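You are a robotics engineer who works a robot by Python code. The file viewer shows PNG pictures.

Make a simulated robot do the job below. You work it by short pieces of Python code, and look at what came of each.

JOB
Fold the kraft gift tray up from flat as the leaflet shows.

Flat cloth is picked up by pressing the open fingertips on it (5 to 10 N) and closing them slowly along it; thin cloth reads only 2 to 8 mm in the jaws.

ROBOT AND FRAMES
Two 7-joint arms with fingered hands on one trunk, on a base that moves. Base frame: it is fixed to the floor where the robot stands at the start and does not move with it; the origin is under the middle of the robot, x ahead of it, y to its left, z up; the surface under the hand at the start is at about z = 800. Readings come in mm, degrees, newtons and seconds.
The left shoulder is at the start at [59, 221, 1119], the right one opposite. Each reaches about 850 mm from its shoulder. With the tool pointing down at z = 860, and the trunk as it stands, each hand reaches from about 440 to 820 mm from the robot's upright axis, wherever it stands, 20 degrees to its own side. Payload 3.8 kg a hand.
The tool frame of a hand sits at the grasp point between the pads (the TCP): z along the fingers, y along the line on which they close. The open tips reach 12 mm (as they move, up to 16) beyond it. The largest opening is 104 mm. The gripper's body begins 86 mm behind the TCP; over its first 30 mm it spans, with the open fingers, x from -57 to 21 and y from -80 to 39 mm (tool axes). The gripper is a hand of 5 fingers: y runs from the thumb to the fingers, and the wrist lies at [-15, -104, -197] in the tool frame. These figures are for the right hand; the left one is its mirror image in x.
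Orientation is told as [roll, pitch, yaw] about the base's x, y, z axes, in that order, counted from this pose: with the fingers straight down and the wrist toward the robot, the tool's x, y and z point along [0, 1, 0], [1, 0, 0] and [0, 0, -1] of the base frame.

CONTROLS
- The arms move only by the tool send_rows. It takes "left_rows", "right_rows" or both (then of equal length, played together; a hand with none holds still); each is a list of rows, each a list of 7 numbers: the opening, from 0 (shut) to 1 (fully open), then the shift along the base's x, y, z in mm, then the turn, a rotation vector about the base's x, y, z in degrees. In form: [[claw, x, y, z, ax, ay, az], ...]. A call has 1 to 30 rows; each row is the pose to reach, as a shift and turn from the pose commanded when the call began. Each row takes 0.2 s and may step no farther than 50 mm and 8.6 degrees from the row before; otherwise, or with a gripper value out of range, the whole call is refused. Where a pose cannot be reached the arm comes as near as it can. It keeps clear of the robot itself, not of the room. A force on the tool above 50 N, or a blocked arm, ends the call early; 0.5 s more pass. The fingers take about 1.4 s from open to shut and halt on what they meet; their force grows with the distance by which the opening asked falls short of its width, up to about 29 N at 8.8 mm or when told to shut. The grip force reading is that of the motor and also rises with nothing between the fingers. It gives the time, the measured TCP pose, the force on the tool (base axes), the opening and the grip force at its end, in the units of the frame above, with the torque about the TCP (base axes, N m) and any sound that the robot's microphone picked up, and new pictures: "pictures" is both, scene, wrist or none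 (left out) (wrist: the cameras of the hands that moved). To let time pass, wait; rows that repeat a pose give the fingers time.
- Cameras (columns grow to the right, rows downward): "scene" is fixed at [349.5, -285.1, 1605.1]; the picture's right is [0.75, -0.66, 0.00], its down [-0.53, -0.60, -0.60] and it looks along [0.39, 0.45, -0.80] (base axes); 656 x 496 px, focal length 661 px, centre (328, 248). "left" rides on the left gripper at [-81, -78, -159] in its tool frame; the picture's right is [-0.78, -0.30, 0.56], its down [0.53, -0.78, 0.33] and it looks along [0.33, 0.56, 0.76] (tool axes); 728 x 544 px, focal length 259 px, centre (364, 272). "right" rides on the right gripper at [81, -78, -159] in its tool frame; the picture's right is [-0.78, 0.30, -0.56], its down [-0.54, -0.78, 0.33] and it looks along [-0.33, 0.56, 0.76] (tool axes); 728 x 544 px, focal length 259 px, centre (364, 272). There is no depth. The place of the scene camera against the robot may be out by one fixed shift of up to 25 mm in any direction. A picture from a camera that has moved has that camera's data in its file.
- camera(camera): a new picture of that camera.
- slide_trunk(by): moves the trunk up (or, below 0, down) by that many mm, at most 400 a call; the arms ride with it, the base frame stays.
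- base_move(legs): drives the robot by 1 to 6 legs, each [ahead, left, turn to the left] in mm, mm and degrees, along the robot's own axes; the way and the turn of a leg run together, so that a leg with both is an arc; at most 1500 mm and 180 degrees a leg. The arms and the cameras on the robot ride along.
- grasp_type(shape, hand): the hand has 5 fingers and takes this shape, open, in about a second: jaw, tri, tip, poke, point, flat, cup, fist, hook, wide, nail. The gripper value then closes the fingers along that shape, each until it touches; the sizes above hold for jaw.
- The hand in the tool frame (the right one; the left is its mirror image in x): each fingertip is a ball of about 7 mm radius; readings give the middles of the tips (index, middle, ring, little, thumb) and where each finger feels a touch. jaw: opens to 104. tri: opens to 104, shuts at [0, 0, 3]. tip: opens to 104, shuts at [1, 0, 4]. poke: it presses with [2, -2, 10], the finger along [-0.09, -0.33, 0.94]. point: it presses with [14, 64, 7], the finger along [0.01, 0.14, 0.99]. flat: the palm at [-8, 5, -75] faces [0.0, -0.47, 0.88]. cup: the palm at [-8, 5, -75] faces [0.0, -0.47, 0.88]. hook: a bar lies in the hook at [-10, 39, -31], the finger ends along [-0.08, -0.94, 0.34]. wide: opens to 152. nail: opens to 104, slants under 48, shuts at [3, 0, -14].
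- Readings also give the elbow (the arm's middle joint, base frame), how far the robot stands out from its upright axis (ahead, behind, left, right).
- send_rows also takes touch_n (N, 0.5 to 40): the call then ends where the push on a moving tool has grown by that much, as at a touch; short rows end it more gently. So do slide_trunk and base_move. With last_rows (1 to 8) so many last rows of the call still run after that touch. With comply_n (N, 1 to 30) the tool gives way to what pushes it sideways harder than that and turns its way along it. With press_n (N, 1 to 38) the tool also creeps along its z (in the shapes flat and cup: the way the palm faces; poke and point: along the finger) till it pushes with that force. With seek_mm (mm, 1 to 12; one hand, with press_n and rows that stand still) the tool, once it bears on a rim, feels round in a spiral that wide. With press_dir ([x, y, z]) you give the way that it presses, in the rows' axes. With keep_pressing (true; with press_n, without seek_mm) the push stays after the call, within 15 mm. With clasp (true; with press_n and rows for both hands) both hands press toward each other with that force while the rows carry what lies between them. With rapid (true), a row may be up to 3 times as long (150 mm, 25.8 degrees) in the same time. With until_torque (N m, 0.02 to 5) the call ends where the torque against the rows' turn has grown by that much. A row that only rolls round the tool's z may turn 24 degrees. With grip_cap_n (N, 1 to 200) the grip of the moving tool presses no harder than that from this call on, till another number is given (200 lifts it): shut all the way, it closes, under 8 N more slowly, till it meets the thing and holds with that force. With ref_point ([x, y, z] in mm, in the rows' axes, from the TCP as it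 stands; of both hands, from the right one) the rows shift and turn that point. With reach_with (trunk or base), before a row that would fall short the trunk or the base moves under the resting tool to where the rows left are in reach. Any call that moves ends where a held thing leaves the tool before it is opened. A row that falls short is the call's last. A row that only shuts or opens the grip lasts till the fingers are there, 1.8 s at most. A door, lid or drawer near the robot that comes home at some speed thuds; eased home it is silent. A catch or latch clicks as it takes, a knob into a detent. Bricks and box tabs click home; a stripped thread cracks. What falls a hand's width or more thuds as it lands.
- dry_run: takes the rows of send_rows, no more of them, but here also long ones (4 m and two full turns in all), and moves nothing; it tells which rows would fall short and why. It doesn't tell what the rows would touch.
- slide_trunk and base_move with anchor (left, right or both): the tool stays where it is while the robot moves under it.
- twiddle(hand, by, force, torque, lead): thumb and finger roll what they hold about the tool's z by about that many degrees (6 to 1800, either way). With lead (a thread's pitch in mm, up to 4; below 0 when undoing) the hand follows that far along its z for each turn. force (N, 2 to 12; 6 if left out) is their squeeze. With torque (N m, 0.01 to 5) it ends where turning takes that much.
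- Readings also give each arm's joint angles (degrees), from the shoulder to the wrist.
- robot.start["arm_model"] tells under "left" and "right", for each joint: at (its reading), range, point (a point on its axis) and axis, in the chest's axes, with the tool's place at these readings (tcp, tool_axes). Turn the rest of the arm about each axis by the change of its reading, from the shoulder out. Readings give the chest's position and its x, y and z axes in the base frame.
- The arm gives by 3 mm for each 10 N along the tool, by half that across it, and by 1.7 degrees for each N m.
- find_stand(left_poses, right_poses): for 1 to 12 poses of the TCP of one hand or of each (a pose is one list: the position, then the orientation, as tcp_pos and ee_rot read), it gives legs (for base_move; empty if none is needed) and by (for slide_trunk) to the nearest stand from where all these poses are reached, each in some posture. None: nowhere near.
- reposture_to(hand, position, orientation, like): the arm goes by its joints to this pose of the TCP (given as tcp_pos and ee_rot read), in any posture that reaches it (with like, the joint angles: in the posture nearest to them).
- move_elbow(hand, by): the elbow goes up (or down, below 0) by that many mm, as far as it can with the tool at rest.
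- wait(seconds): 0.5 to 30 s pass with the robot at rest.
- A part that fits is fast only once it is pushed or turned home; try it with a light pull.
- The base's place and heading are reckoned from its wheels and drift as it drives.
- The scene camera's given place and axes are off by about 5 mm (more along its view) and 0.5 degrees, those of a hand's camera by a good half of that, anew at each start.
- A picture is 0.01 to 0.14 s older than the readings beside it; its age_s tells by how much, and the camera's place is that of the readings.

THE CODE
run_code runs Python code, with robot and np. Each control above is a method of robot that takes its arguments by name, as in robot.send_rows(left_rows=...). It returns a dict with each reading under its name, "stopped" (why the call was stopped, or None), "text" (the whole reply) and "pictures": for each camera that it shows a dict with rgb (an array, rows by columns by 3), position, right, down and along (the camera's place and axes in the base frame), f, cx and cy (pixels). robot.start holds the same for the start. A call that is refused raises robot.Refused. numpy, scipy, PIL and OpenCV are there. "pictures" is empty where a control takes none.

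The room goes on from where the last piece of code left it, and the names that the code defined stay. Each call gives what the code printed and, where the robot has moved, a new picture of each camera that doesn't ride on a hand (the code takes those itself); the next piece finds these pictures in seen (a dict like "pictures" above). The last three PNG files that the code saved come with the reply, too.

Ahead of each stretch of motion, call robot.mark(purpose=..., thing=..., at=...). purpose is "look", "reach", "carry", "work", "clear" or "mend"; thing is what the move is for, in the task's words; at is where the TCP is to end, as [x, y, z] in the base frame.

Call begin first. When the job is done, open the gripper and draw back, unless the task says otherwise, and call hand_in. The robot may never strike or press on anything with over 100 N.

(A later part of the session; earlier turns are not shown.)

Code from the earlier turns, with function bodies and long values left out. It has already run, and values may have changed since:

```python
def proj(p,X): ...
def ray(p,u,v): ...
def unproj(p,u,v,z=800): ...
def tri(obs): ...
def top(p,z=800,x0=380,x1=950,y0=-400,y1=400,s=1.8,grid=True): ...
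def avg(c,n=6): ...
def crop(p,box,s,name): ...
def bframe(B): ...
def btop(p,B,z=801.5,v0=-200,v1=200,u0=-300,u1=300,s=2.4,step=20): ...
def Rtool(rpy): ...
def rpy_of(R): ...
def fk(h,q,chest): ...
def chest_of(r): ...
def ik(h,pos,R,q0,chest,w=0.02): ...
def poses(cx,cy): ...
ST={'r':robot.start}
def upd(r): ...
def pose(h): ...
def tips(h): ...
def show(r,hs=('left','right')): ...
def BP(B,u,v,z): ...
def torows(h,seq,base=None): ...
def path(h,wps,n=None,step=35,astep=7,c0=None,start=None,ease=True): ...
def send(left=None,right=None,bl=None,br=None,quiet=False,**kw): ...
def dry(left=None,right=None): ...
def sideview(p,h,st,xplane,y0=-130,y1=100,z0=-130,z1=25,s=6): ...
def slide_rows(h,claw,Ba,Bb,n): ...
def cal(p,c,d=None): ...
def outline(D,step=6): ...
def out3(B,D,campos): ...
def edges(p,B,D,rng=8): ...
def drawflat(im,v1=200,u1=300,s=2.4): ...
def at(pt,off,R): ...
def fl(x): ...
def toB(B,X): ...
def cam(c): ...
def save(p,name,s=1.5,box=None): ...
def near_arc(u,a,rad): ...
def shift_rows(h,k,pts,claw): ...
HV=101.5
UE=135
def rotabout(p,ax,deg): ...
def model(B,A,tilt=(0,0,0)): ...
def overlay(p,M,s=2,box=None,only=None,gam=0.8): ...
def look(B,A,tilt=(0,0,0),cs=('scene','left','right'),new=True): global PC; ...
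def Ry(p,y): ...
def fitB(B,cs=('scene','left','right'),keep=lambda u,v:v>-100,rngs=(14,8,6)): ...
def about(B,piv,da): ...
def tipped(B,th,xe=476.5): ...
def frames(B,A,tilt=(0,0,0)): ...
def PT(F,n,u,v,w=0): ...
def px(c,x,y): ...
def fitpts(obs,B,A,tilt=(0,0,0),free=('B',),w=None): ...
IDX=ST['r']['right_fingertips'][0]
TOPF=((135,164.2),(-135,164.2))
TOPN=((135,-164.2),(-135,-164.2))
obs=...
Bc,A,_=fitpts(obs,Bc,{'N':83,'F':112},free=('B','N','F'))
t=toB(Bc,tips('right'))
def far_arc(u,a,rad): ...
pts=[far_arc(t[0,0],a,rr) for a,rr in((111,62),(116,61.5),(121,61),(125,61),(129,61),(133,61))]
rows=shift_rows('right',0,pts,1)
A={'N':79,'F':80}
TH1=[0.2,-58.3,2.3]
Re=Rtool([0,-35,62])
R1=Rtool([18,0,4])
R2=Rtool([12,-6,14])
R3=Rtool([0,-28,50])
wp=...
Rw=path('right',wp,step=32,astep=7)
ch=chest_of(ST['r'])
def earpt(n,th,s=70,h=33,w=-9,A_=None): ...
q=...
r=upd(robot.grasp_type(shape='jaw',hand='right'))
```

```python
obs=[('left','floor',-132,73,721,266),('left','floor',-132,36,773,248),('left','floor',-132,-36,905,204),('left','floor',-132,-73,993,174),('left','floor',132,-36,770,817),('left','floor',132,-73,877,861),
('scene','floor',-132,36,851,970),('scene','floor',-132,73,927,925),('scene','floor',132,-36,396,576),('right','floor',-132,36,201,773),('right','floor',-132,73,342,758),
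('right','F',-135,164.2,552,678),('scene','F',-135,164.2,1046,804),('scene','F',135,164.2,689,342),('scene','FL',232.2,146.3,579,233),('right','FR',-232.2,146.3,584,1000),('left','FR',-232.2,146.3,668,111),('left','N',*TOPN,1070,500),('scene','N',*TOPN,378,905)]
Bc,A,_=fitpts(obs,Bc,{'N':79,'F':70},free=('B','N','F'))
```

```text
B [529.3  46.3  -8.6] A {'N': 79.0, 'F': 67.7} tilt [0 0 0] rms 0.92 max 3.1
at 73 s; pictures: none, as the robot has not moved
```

```python
Rp=Rtool([0,-35,52])
wp=[(1,at(BP(Bc,-125,140,878),TH1,Rtool([0,-31,50])),Rtool([0,-31,50])),(1,at(BP(Bc,-66,146,848),TH1,Rp),Rp),(1,at(far_arc(-55,52,55),TH1,Rp),Rp),(1,at(far_arc(-55,75,55),TH1,Rp),Rp),(1,at(far_arc(-55,98,55),TH1,Rp),Rp),(1,at(far_arc(-55,117,54),TH1,Rp),Rp)]
Rw=path('right',wp,step=24); print(len(Rw)); dry(None,Rw)
robot.mark(purpose='work',thing='far long wall of the tray (set the crease)',at=fl(at(far_arc(-55,127,54),TH1,Rp)))
r=send(None,Rw); t=toB(Bc,tips('right'))[4]; print(t.round(1))
rows=shift_rows('right',4,[far_arc(t[0],a,53) for a in (121,125,129,133,137)],1)
r=upd(robot.send_rows(right_rows=rows,touch_n=5)); show(r); print(toB(Bc,tips('right'))[4].round(1))
look(Bc,{'N':79,'F':135},cs=('left','right'))
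```

```text
9
every row is in reach
right fingertips at the last pose, as now bent (base frame): [[651.0, 58.0, 915.0], [666.0, 50.0, 916.0], [677.0, 38.0, 919.0], [683.0, 17.0, 933.0], [594.0, -17.0, 851.0]]
t 75.8 stopped: None
  left [532.7, 123.7, 813.1] [-0.1, -0.8, -60.8] F [-5.5, 4.6, 35.4] T [0.11, 0.32, -0.06] w 8.9 gf 2.2 q [49.1, 41.6, -41.9, 97.7, 71.4, -67.5, -25.7]
  right [626.6, 16.0, 884.7] [-0.5, -34.8, 52.3] F [4.0, -1.1, 0.2] T [-0.06, -0.18, 0.17] w 97.1 gf 0.0 q [52.5, 28.2, -46.4, 88.9, 69.5, -32.4, -22.2]
  | left_still pressing with: 34
  | left_touch: [[-9.2, 6.9, 11.1], [7.3, 6.5, 10.7], -, -, [-4.3, -9.5, 9.9]]
  | right_touch: [-, -, -, -, [0.4, -66.0, 6.5]]
  | right joints allow a turn about the tool's z of: [110.0, -150.0]
[-57.6  81.1 850.7]
t 77.8 stopped: stopped in row 5 (right hand): the force on the tool changed by as much as was asked; the commanded pose now lies on the row's line, as far along as the tool got
  left [532.9, 123.6, 812.8] [-0.1, -1.2, -60.8] F [-1.2, 3.4, 33.0] T [0.0, 0.26, -0.03] w 7.5 gf 7.7 q [49.0, 41.6, -41.8, 97.7, 71.5, -67.3, -25.8]
  right [615.5, 18.2, 883.3] [-0.7, -35.0, 52.7] F [4.8, 1.5, 3.4] T [-0.1, -0.1, 0.12] w 97.1 gf 0.1 q [51.1, 29.1, -46.5, 91.4, 68.2, -31.8, -20.9]
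  | left_still pressing with: 34
  | left_touch: [[-9.3, 6.3, 10.0], -, -, -, [-4.9, -7.3, 9.5]]
  | right_touch: [-, -, -, -, [1.1, -66.0, 6.5]]
  | right joints allow a turn about the tool's z of: [100.0, -150.0]
  | stopped in row 5 (right hand): the force on the tool changed by as much as was asked; the commanded pose now lies on the row's line, as far along as the tool got
[-56.7  69.  849.5]
at 82 s; pictures: scene, left.png, right.png
```

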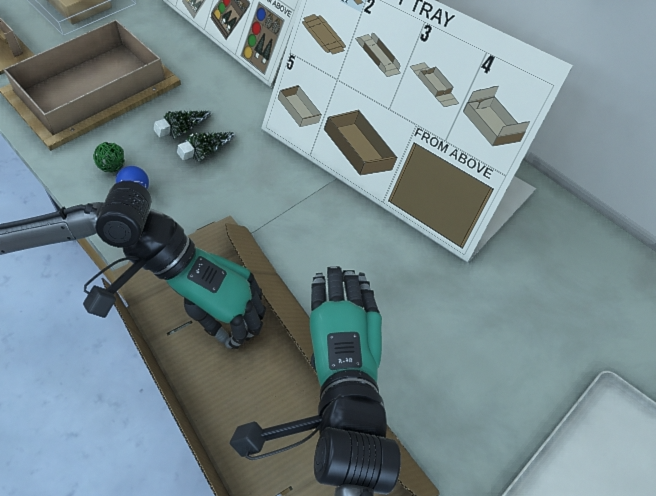

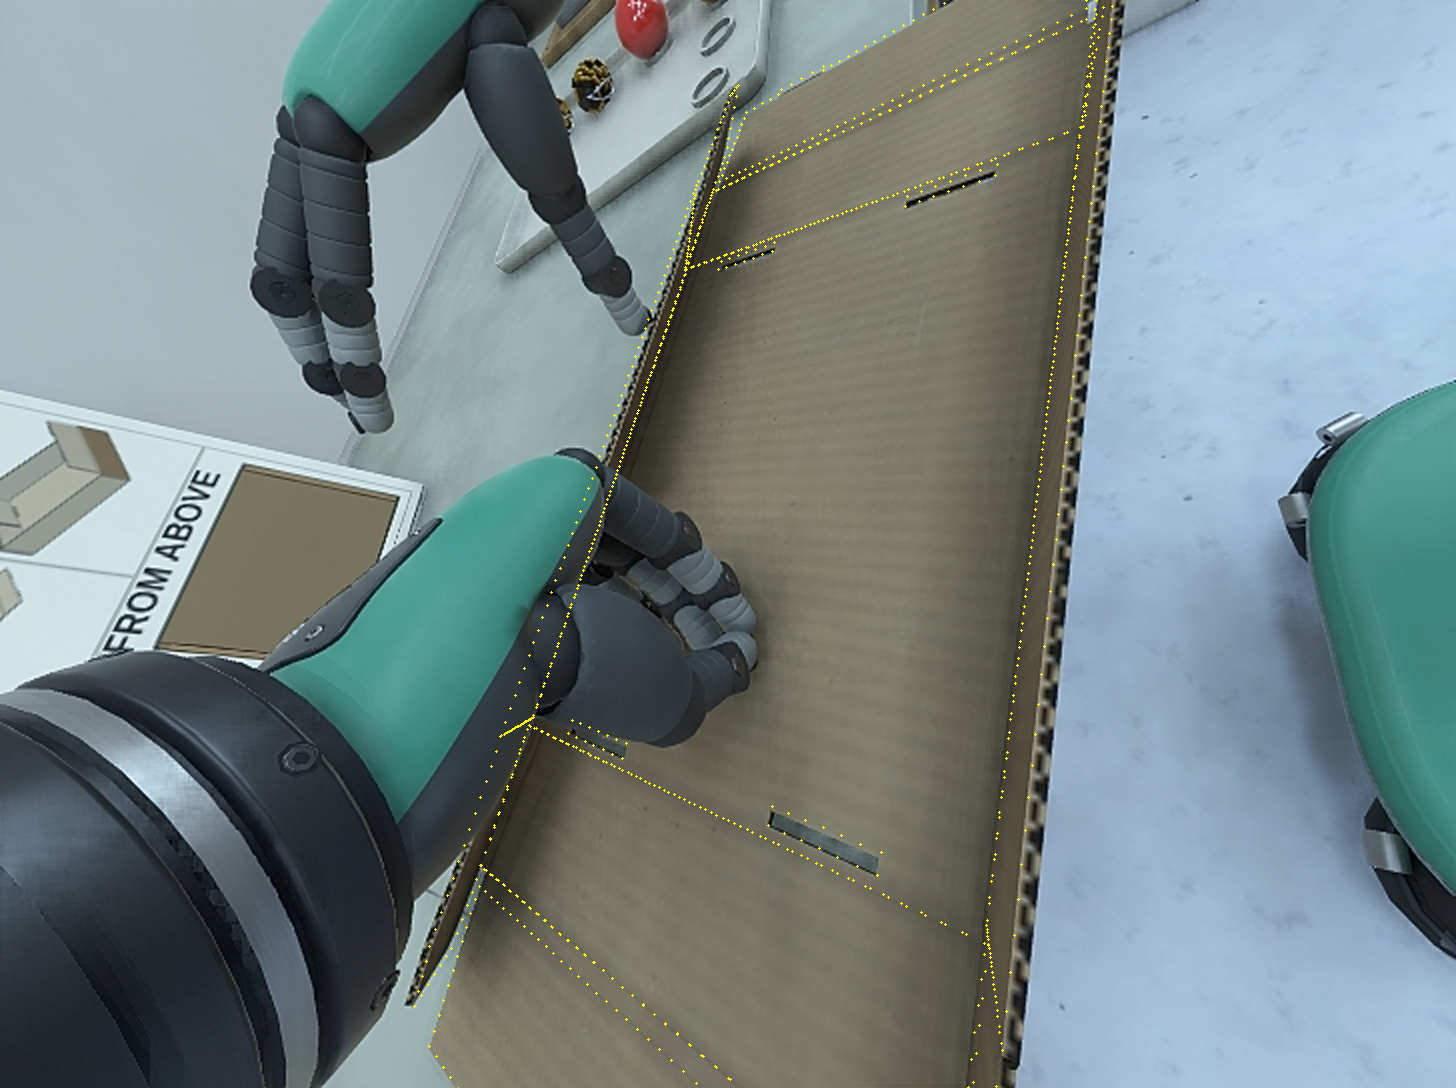

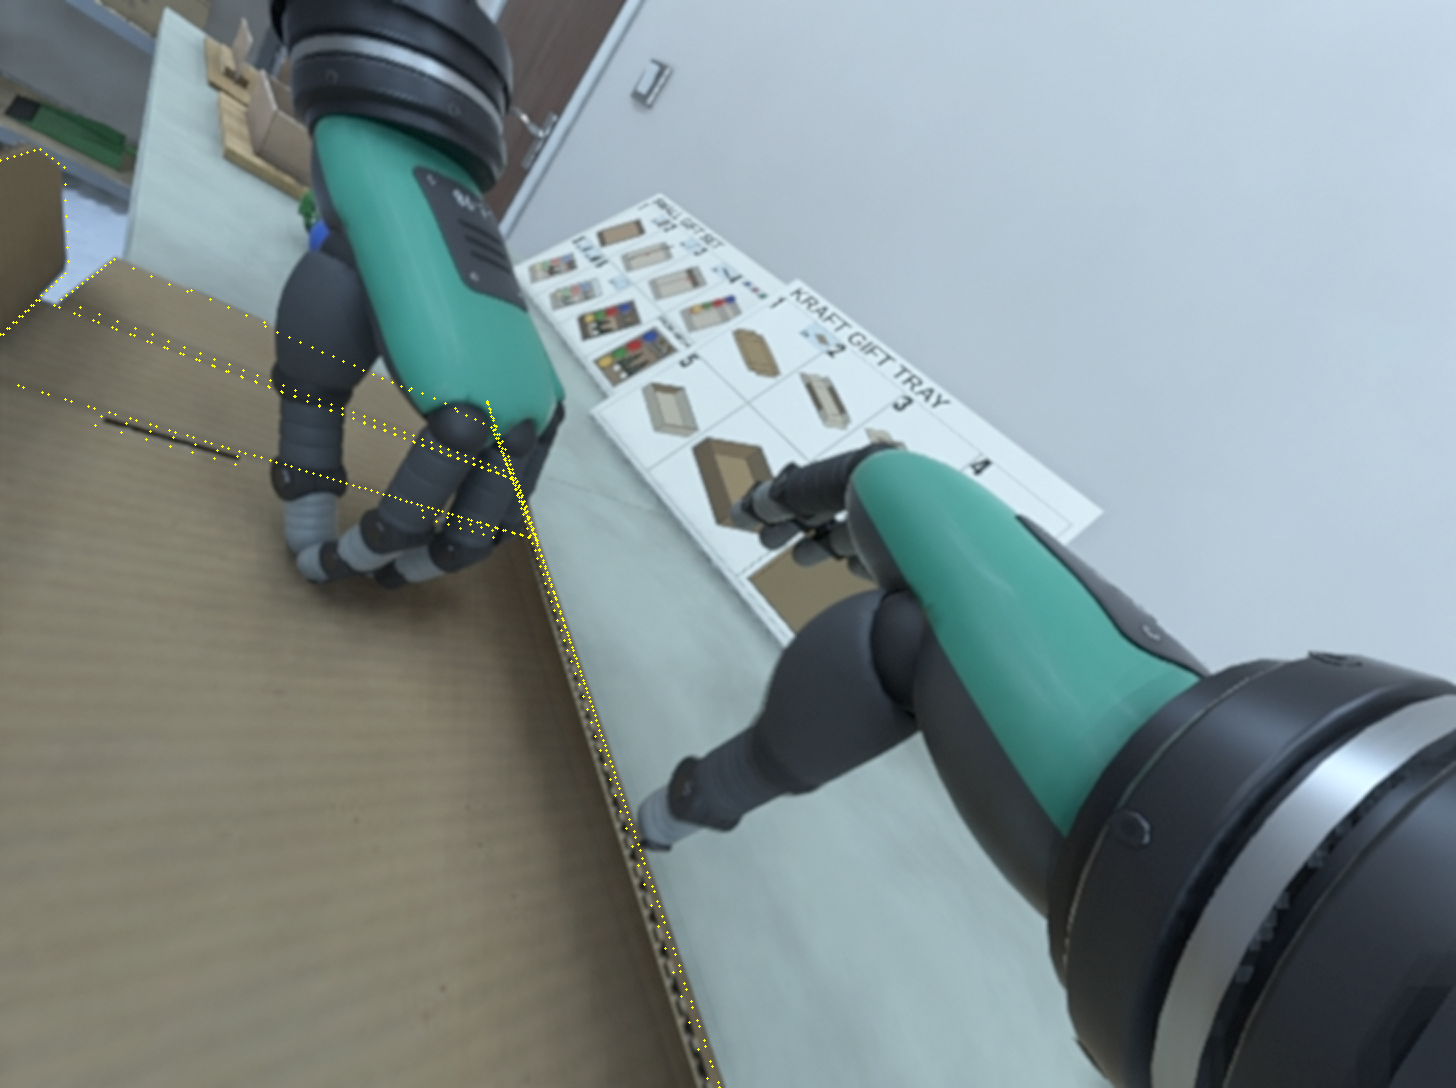

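```python
r=upd(robot.wait(seconds=5)); print(r['time'],r['right_mean force'])
A={'N':79,'F':80}
wp=[(1,at(far_arc(-62,100,55),TH1,Rp),Rp),(1,at(far_arc(-85,72,55),TH1,Rtool([0,-35,55])),Rtool([0,-35,55])),(1,at(far_arc(-135,54,54),TH1,Rtool([0,-35,59])),Rtool([0,-35,59])),(1,at(BP(Bc,-203,134,836),TH1,Re),Re)]
Rw=path('right',wp,step=30); print(len(Rw))
robot.mark(purpose='reach',thing='far right ear of the tray',at=fl(Rw[-1][1]))
r=send(None,Rw); print(toB(Bc,tips('right'))[4].round(1))
look(Bc,A)
```

```text
88.6 [3.74, 0.3, 3.67]
6
t 91.2 stopped: None
  left [534.4, 124.5, 813.4] [-0.1, -1.2, -60.8] F [-2.3, 3.2, 34.8] T [0.02, 0.25, -0.03] w 9.4 gf 3.2 q [49.0, 41.5, -41.8, 97.6, 71.4, -67.3, -25.8]
  right [653.7, -133.3, 869.6] [0.3, -34.8, 61.6] F [-0.2, -1.1, 0.9] T [-0.02, 0.01, -0.01] w 96.2 gf 0.0 q [52.6, 32.2, -31.2, 68.1, 105.8, -55.3, -67.0]
  | left_still pressing with: 34
  | left_touch: [[-8.6, 5.7, 9.1], [7.4, 5.5, 9.9], -, -, [-5.1, -8.3, 8.9]]
  | right joints allow a turn about the tool's z of: [30.0, -50.0]
[-205.   134.2  834.3]
at 95 s; pictures: scene, scene.png, left.png, right.png
```

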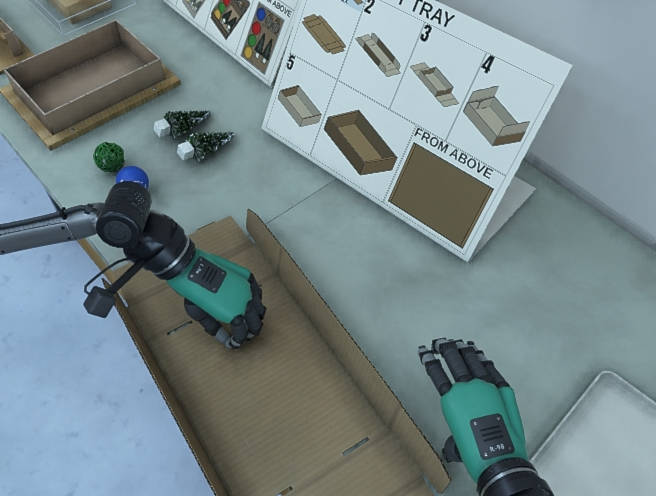

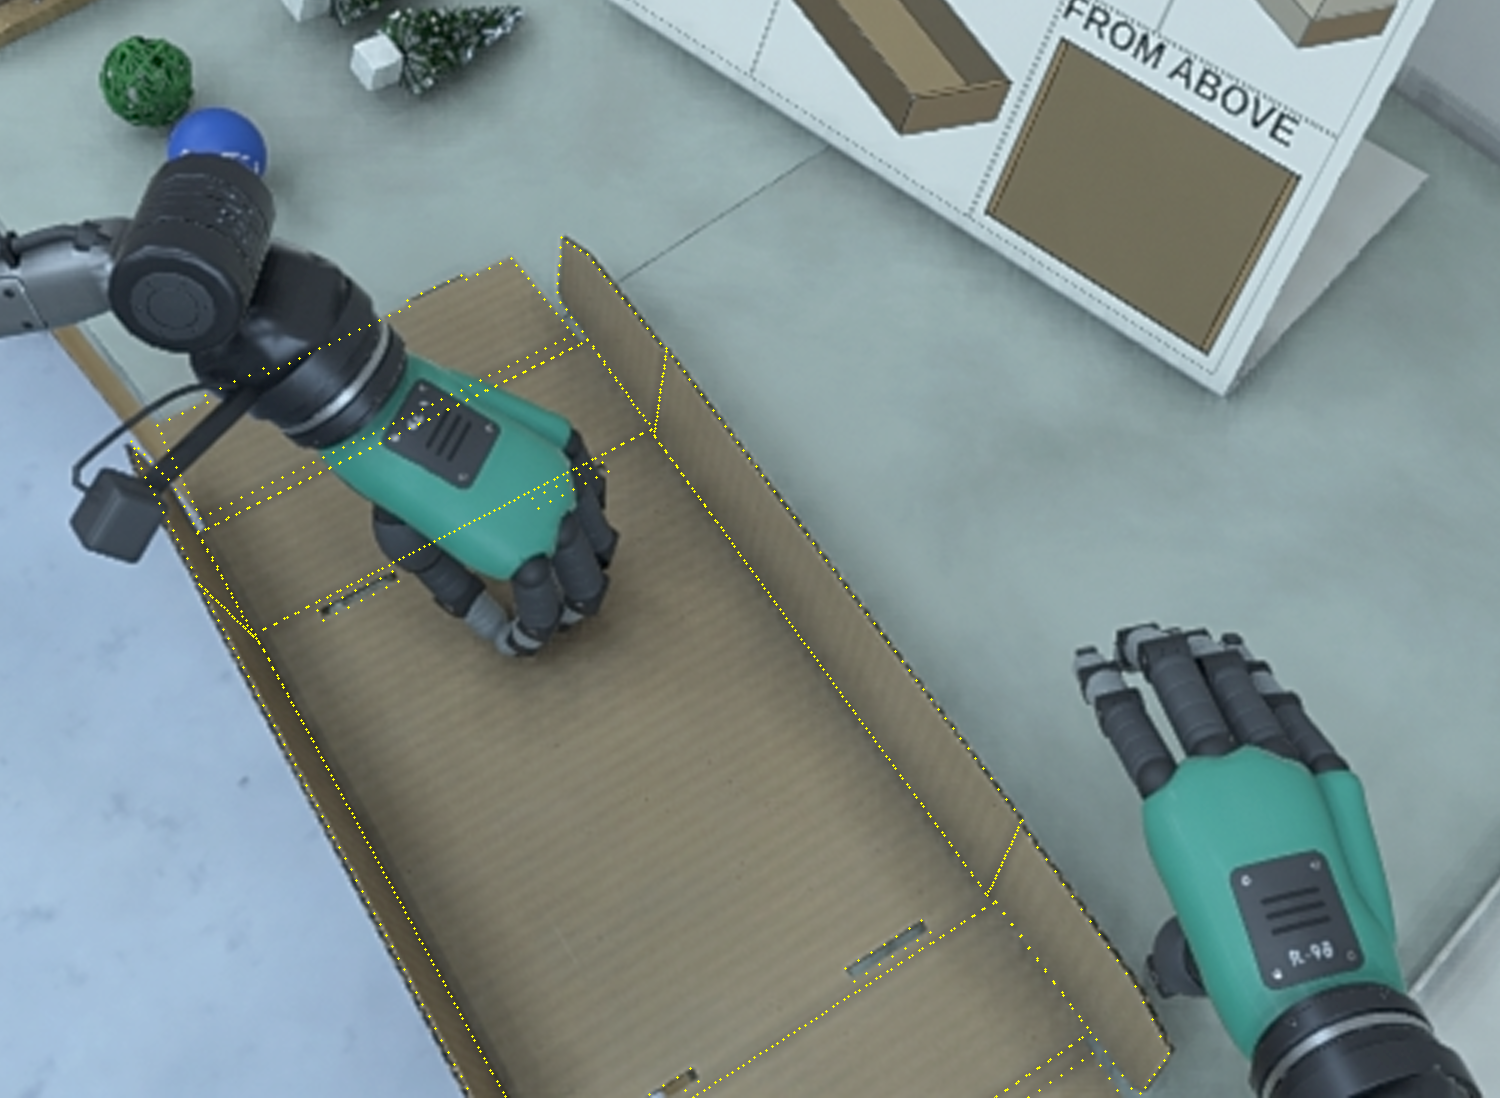

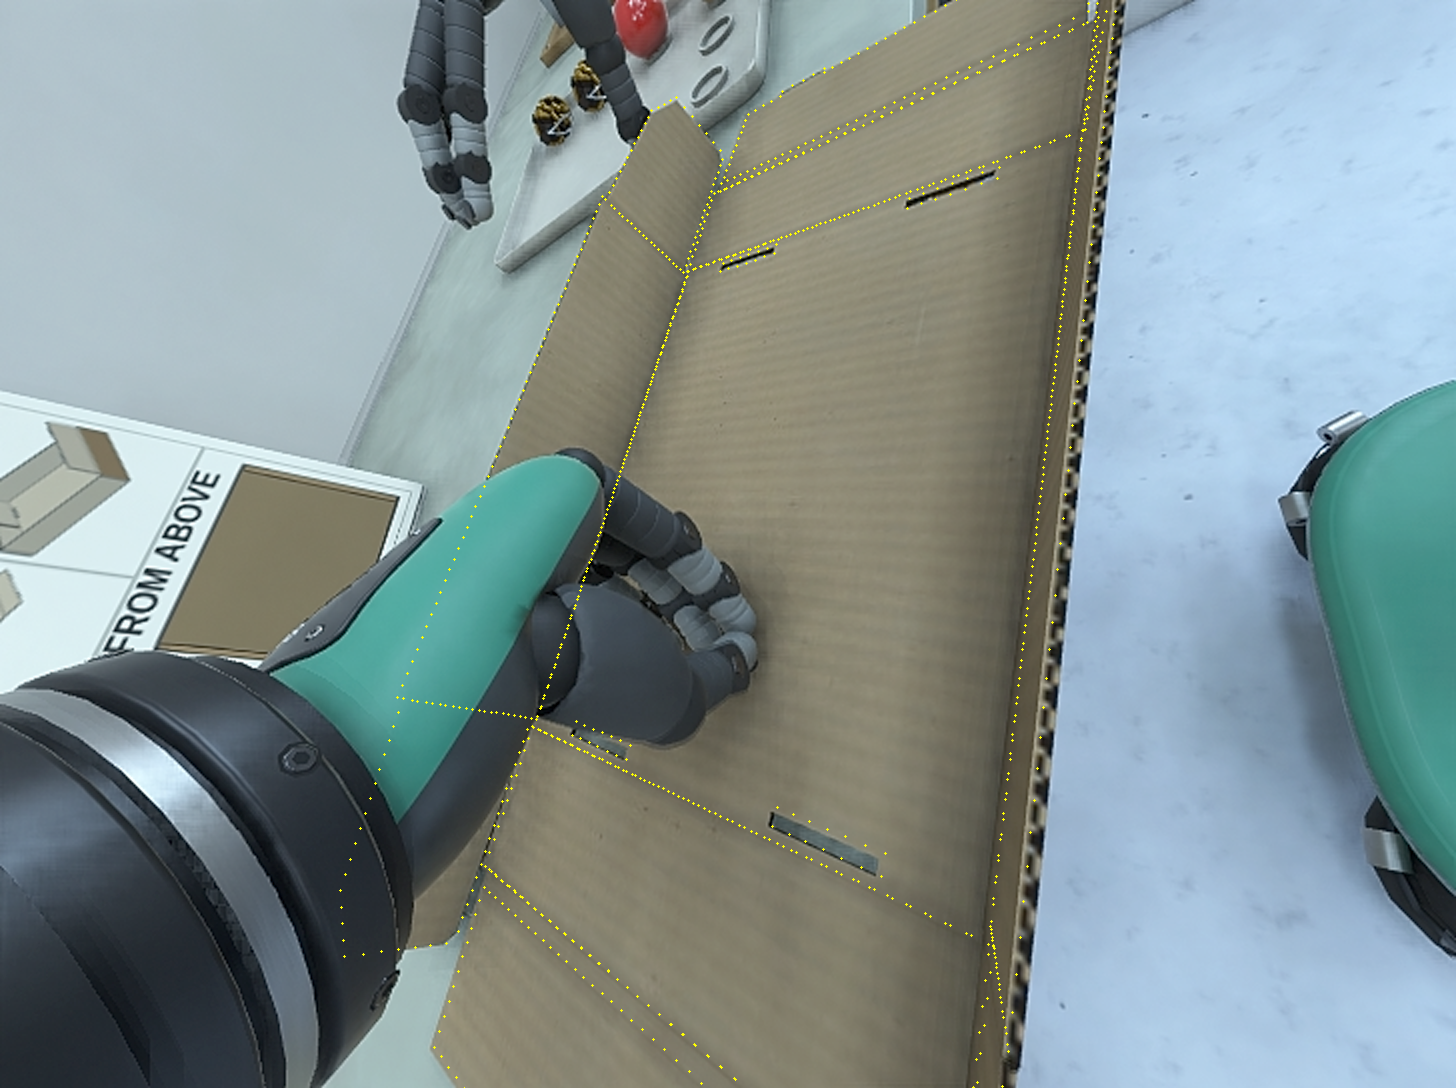

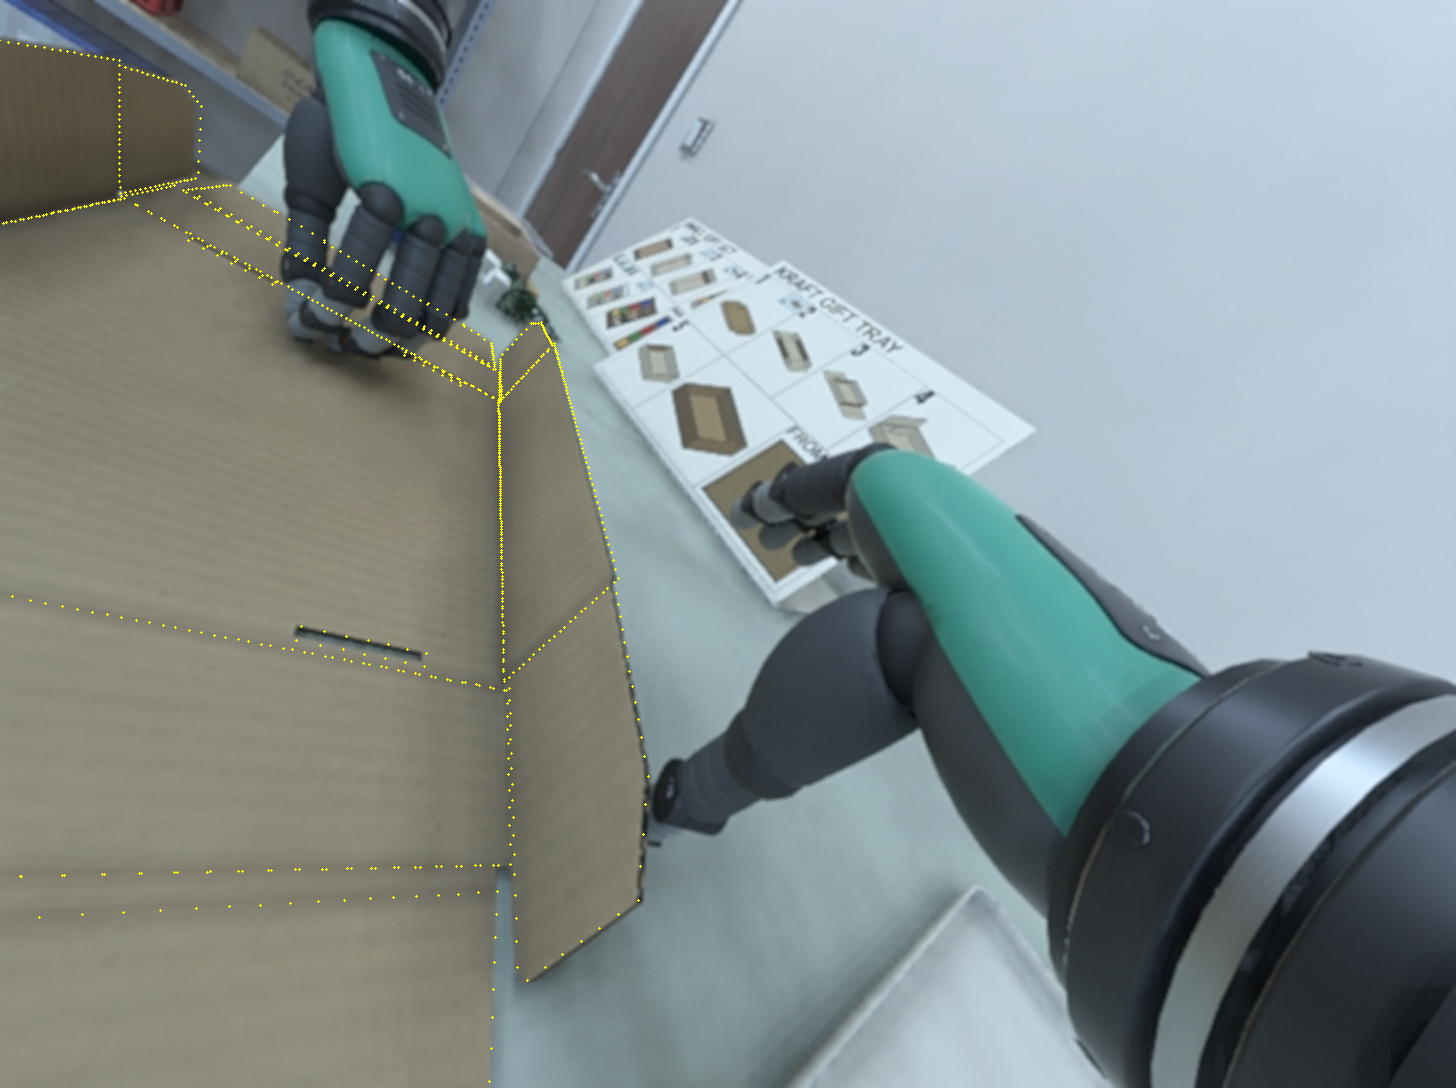

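```python
pts=[earpt('FR',th,s=68,h=35) for th in (0,18,38,58,78,98,116,131,140,143)]
rows=shift_rows('right',4,pts,1); print(robot.dry_run(right_rows=rows)['text'])
robot.mark(purpose='work',thing='far right ear of the tray',at=fl(pose('right')[0]+rows[-1][1:4]))
r=upd(robot.send_rows(right_rows=rows)); show(r); print(toB(Bc,tips('right')).round(1))
look(Bc,{'N':79,'F':78,'FR':135})
```

```text
every row is in reach
right fingertips at the last pose, as now bent (base frame): [[617.0, 42.0, 911.0], [632.0, 34.0, 910.0], [645.0, 25.0, 914.0], [653.0, 5.0, 927.0], [575.0, -48.0, 845.0]]
t 99.9 stopped: None
  left [534.4, 124.7, 813.5] [0.0, -1.0, -60.8] F [-2.1, 3.5, 33.9] T [0.04, 0.21, -0.05] w 8.7 gf 2.8 q [49.0, 41.5, -41.9, 97.7, 71.3, -67.3, -25.8]
  right [599.4, -4.2, 879.7] [0.8, -34.8, 61.6] F [-0.3, 0.3, -0.5] T [0.0, 0.01, -0.01] w 91.7 gf 0.1 q [49.5, 30.9, -41.7, 88.5, 90.1, -40.2, -43.8]
  | left_still pressing with: 34
  | left_touch: [[-7.6, 5.0, 8.8], [7.0, 5.4, 9.8], -, -, [-5.2, -6.4, 10.0]]
  | right_touch: [-, -, -, -, [-2.9, -50.8, 5.9]]
  | right joints allow a turn about the tool's z of: [160.0, -140.0]
[[ 10.9  89.  910.7]
 [  5.2 104.3 910.3]
 [ -2.1 118.9 913.9]
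 [-20.2 129.4 927.6]
 [-80.8  61.2 846.4]]
at 104 s; pictures: scene, scene.png, left.png, right.png
```

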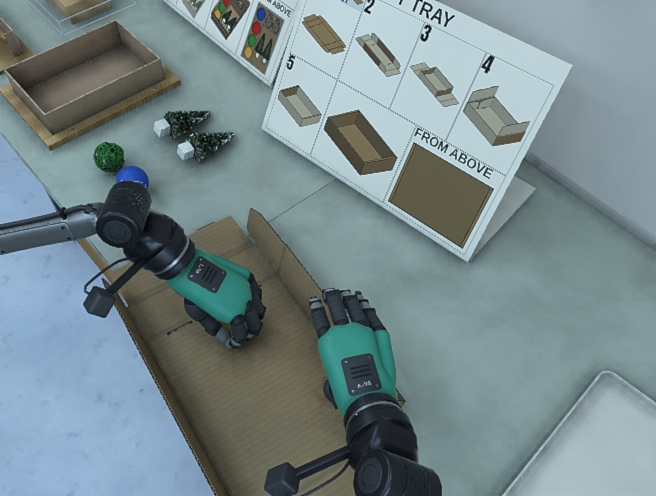

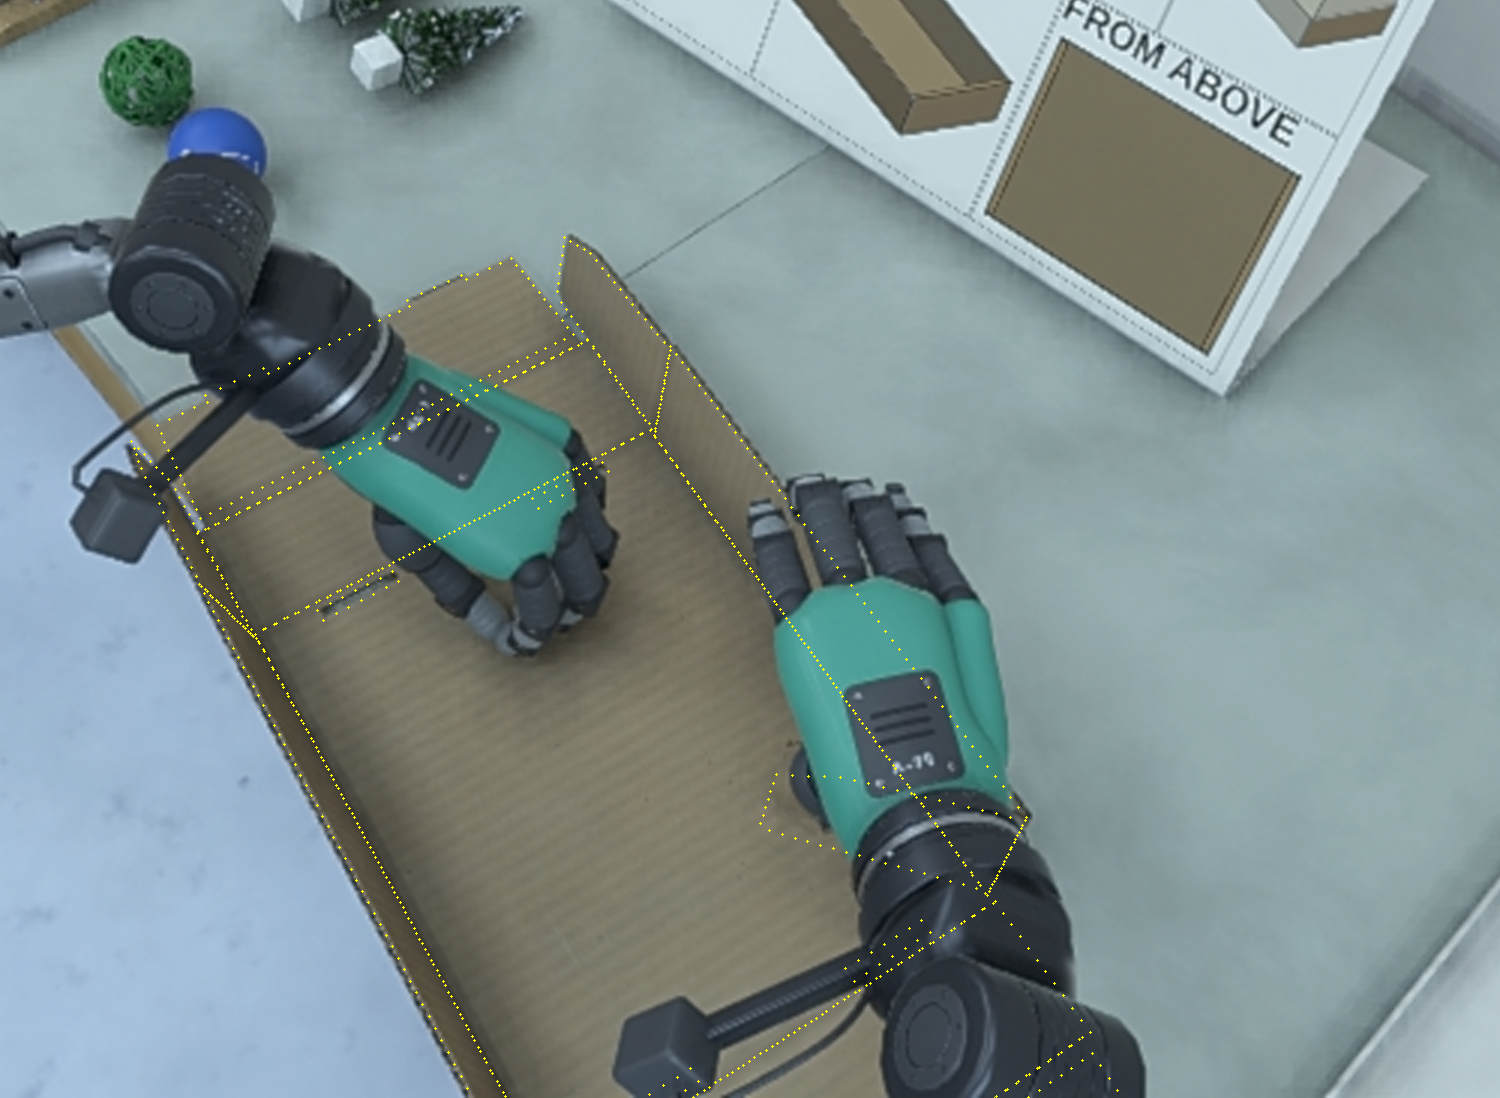

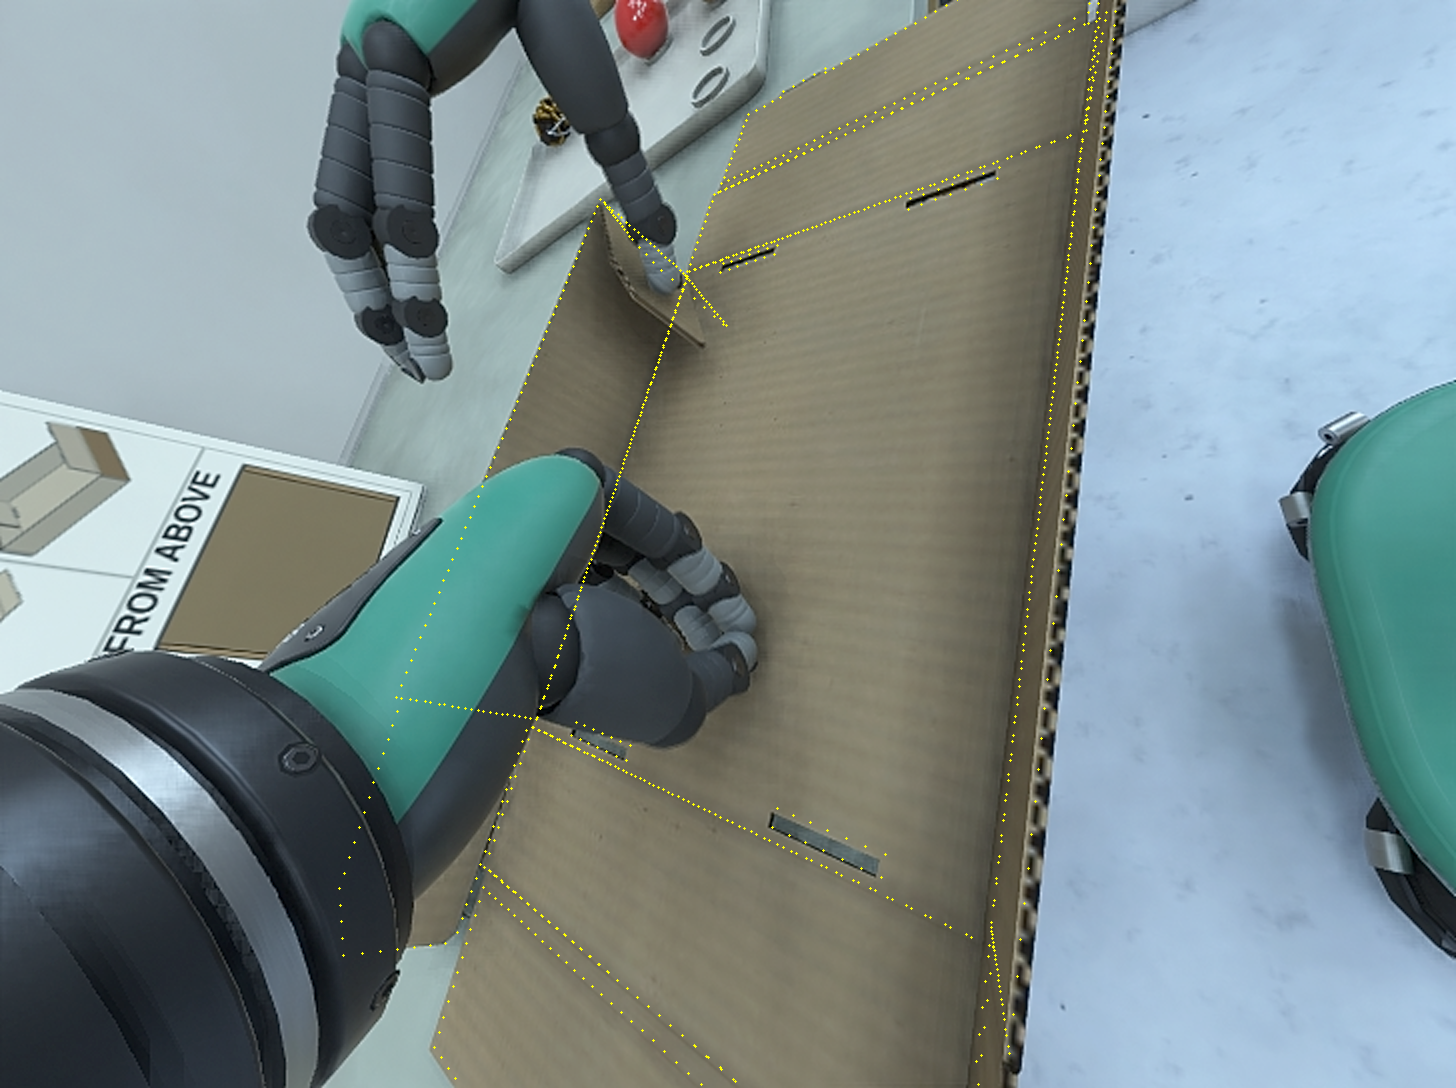

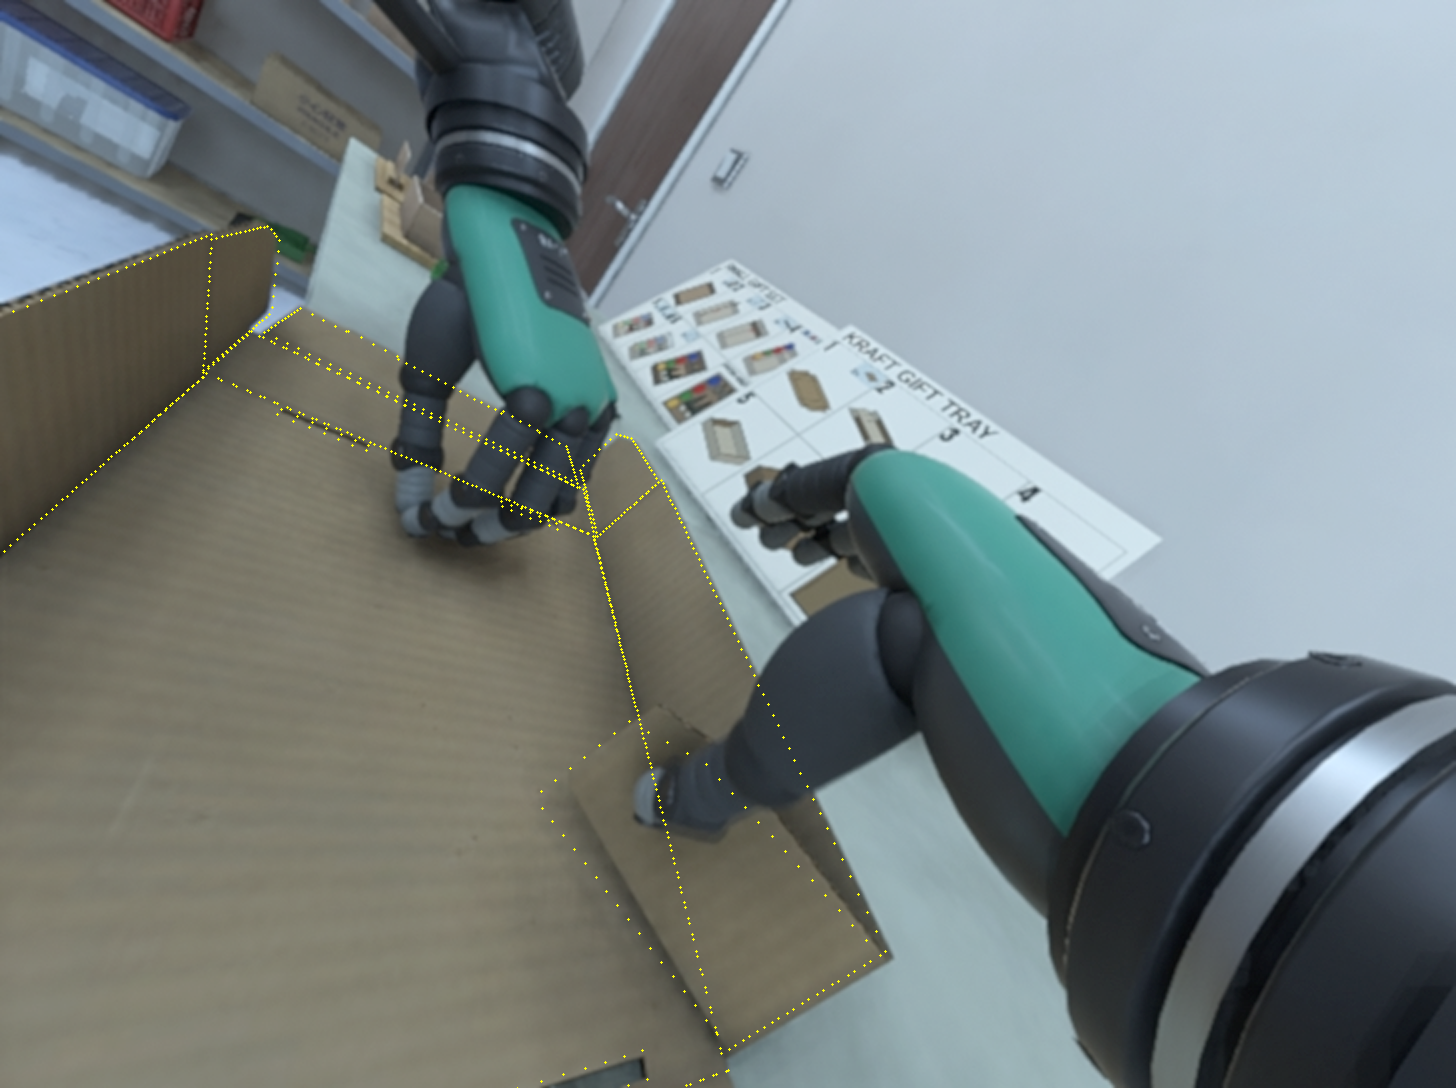

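```python
pts=[earpt('FR',115,s=68,h=35),earpt('FR',82,s=68,h=35),BP(Bc,-190,20,845),BP(Bc,-238,-45,842),BP(Bc,-251,-105,838),BP(Bc,-232,-133,836),BP(Bc,-206,-131,836)]
Rw=path('right',[(1,at(p,TH1,Re),Re) for p in pts],step=36); print(len(Rw)); dry(None,Rw)
robot.mark(purpose='reach',thing='near right ear of the tray',at=fl(Rw[-1][1]))
r=send(None,Rw); print(toB(Bc,tips('right')).round(1))
look(Bc,{'N':79,'F':79,'FR':85})
```

```text
9
every row is in reach
right fingertips at the last pose, as now bent (base frame): [[408.0, -51.0, 903.0], [423.0, -58.0, 902.0], [436.0, -67.0, 906.0], [444.0, -87.0, 919.0], [367.0, -137.0, 838.0]]
t 108.9 stopped: None
  left [534.5, 124.3, 813.3] [0.0, -1.0, -60.8] F [-1.8, 3.4, 33.4] T [0.04, 0.21, -0.01] w 9.1 gf 3.2 q [48.8, 41.4, -42.0, 97.3, 71.3, -67.1, -26.0]
  right [390.8, -97.5, 870.8] [-0.2, -35.0, 62.1] F [-0.4, -0.4, 0.1] T [-0.05, 0.01, 0.03] w 101.2 gf 0.0 q [0.5, 72.5, -17.4, 133.4, 109.6, -19.1, -54.1]
  | left_still pressing with: 34
  | left_touch: [[-7.6, 4.6, 9.8], [7.7, 4.8, 9.8], -, -, [-3.5, -6.9, 8.3]]
  | right joints allow a turn about the tool's z of: [0.0, -190.0]
[[-112.7 -103.6  901.9]
 [-118.3  -88.3  901.7]
 [-126.9  -74.3  904.5]
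 [-143.8  -63.5  919.4]
 [-207.9 -131.6  835.4]]
at 109 s; pictures: scene, scene.png, left.png, right.png
```

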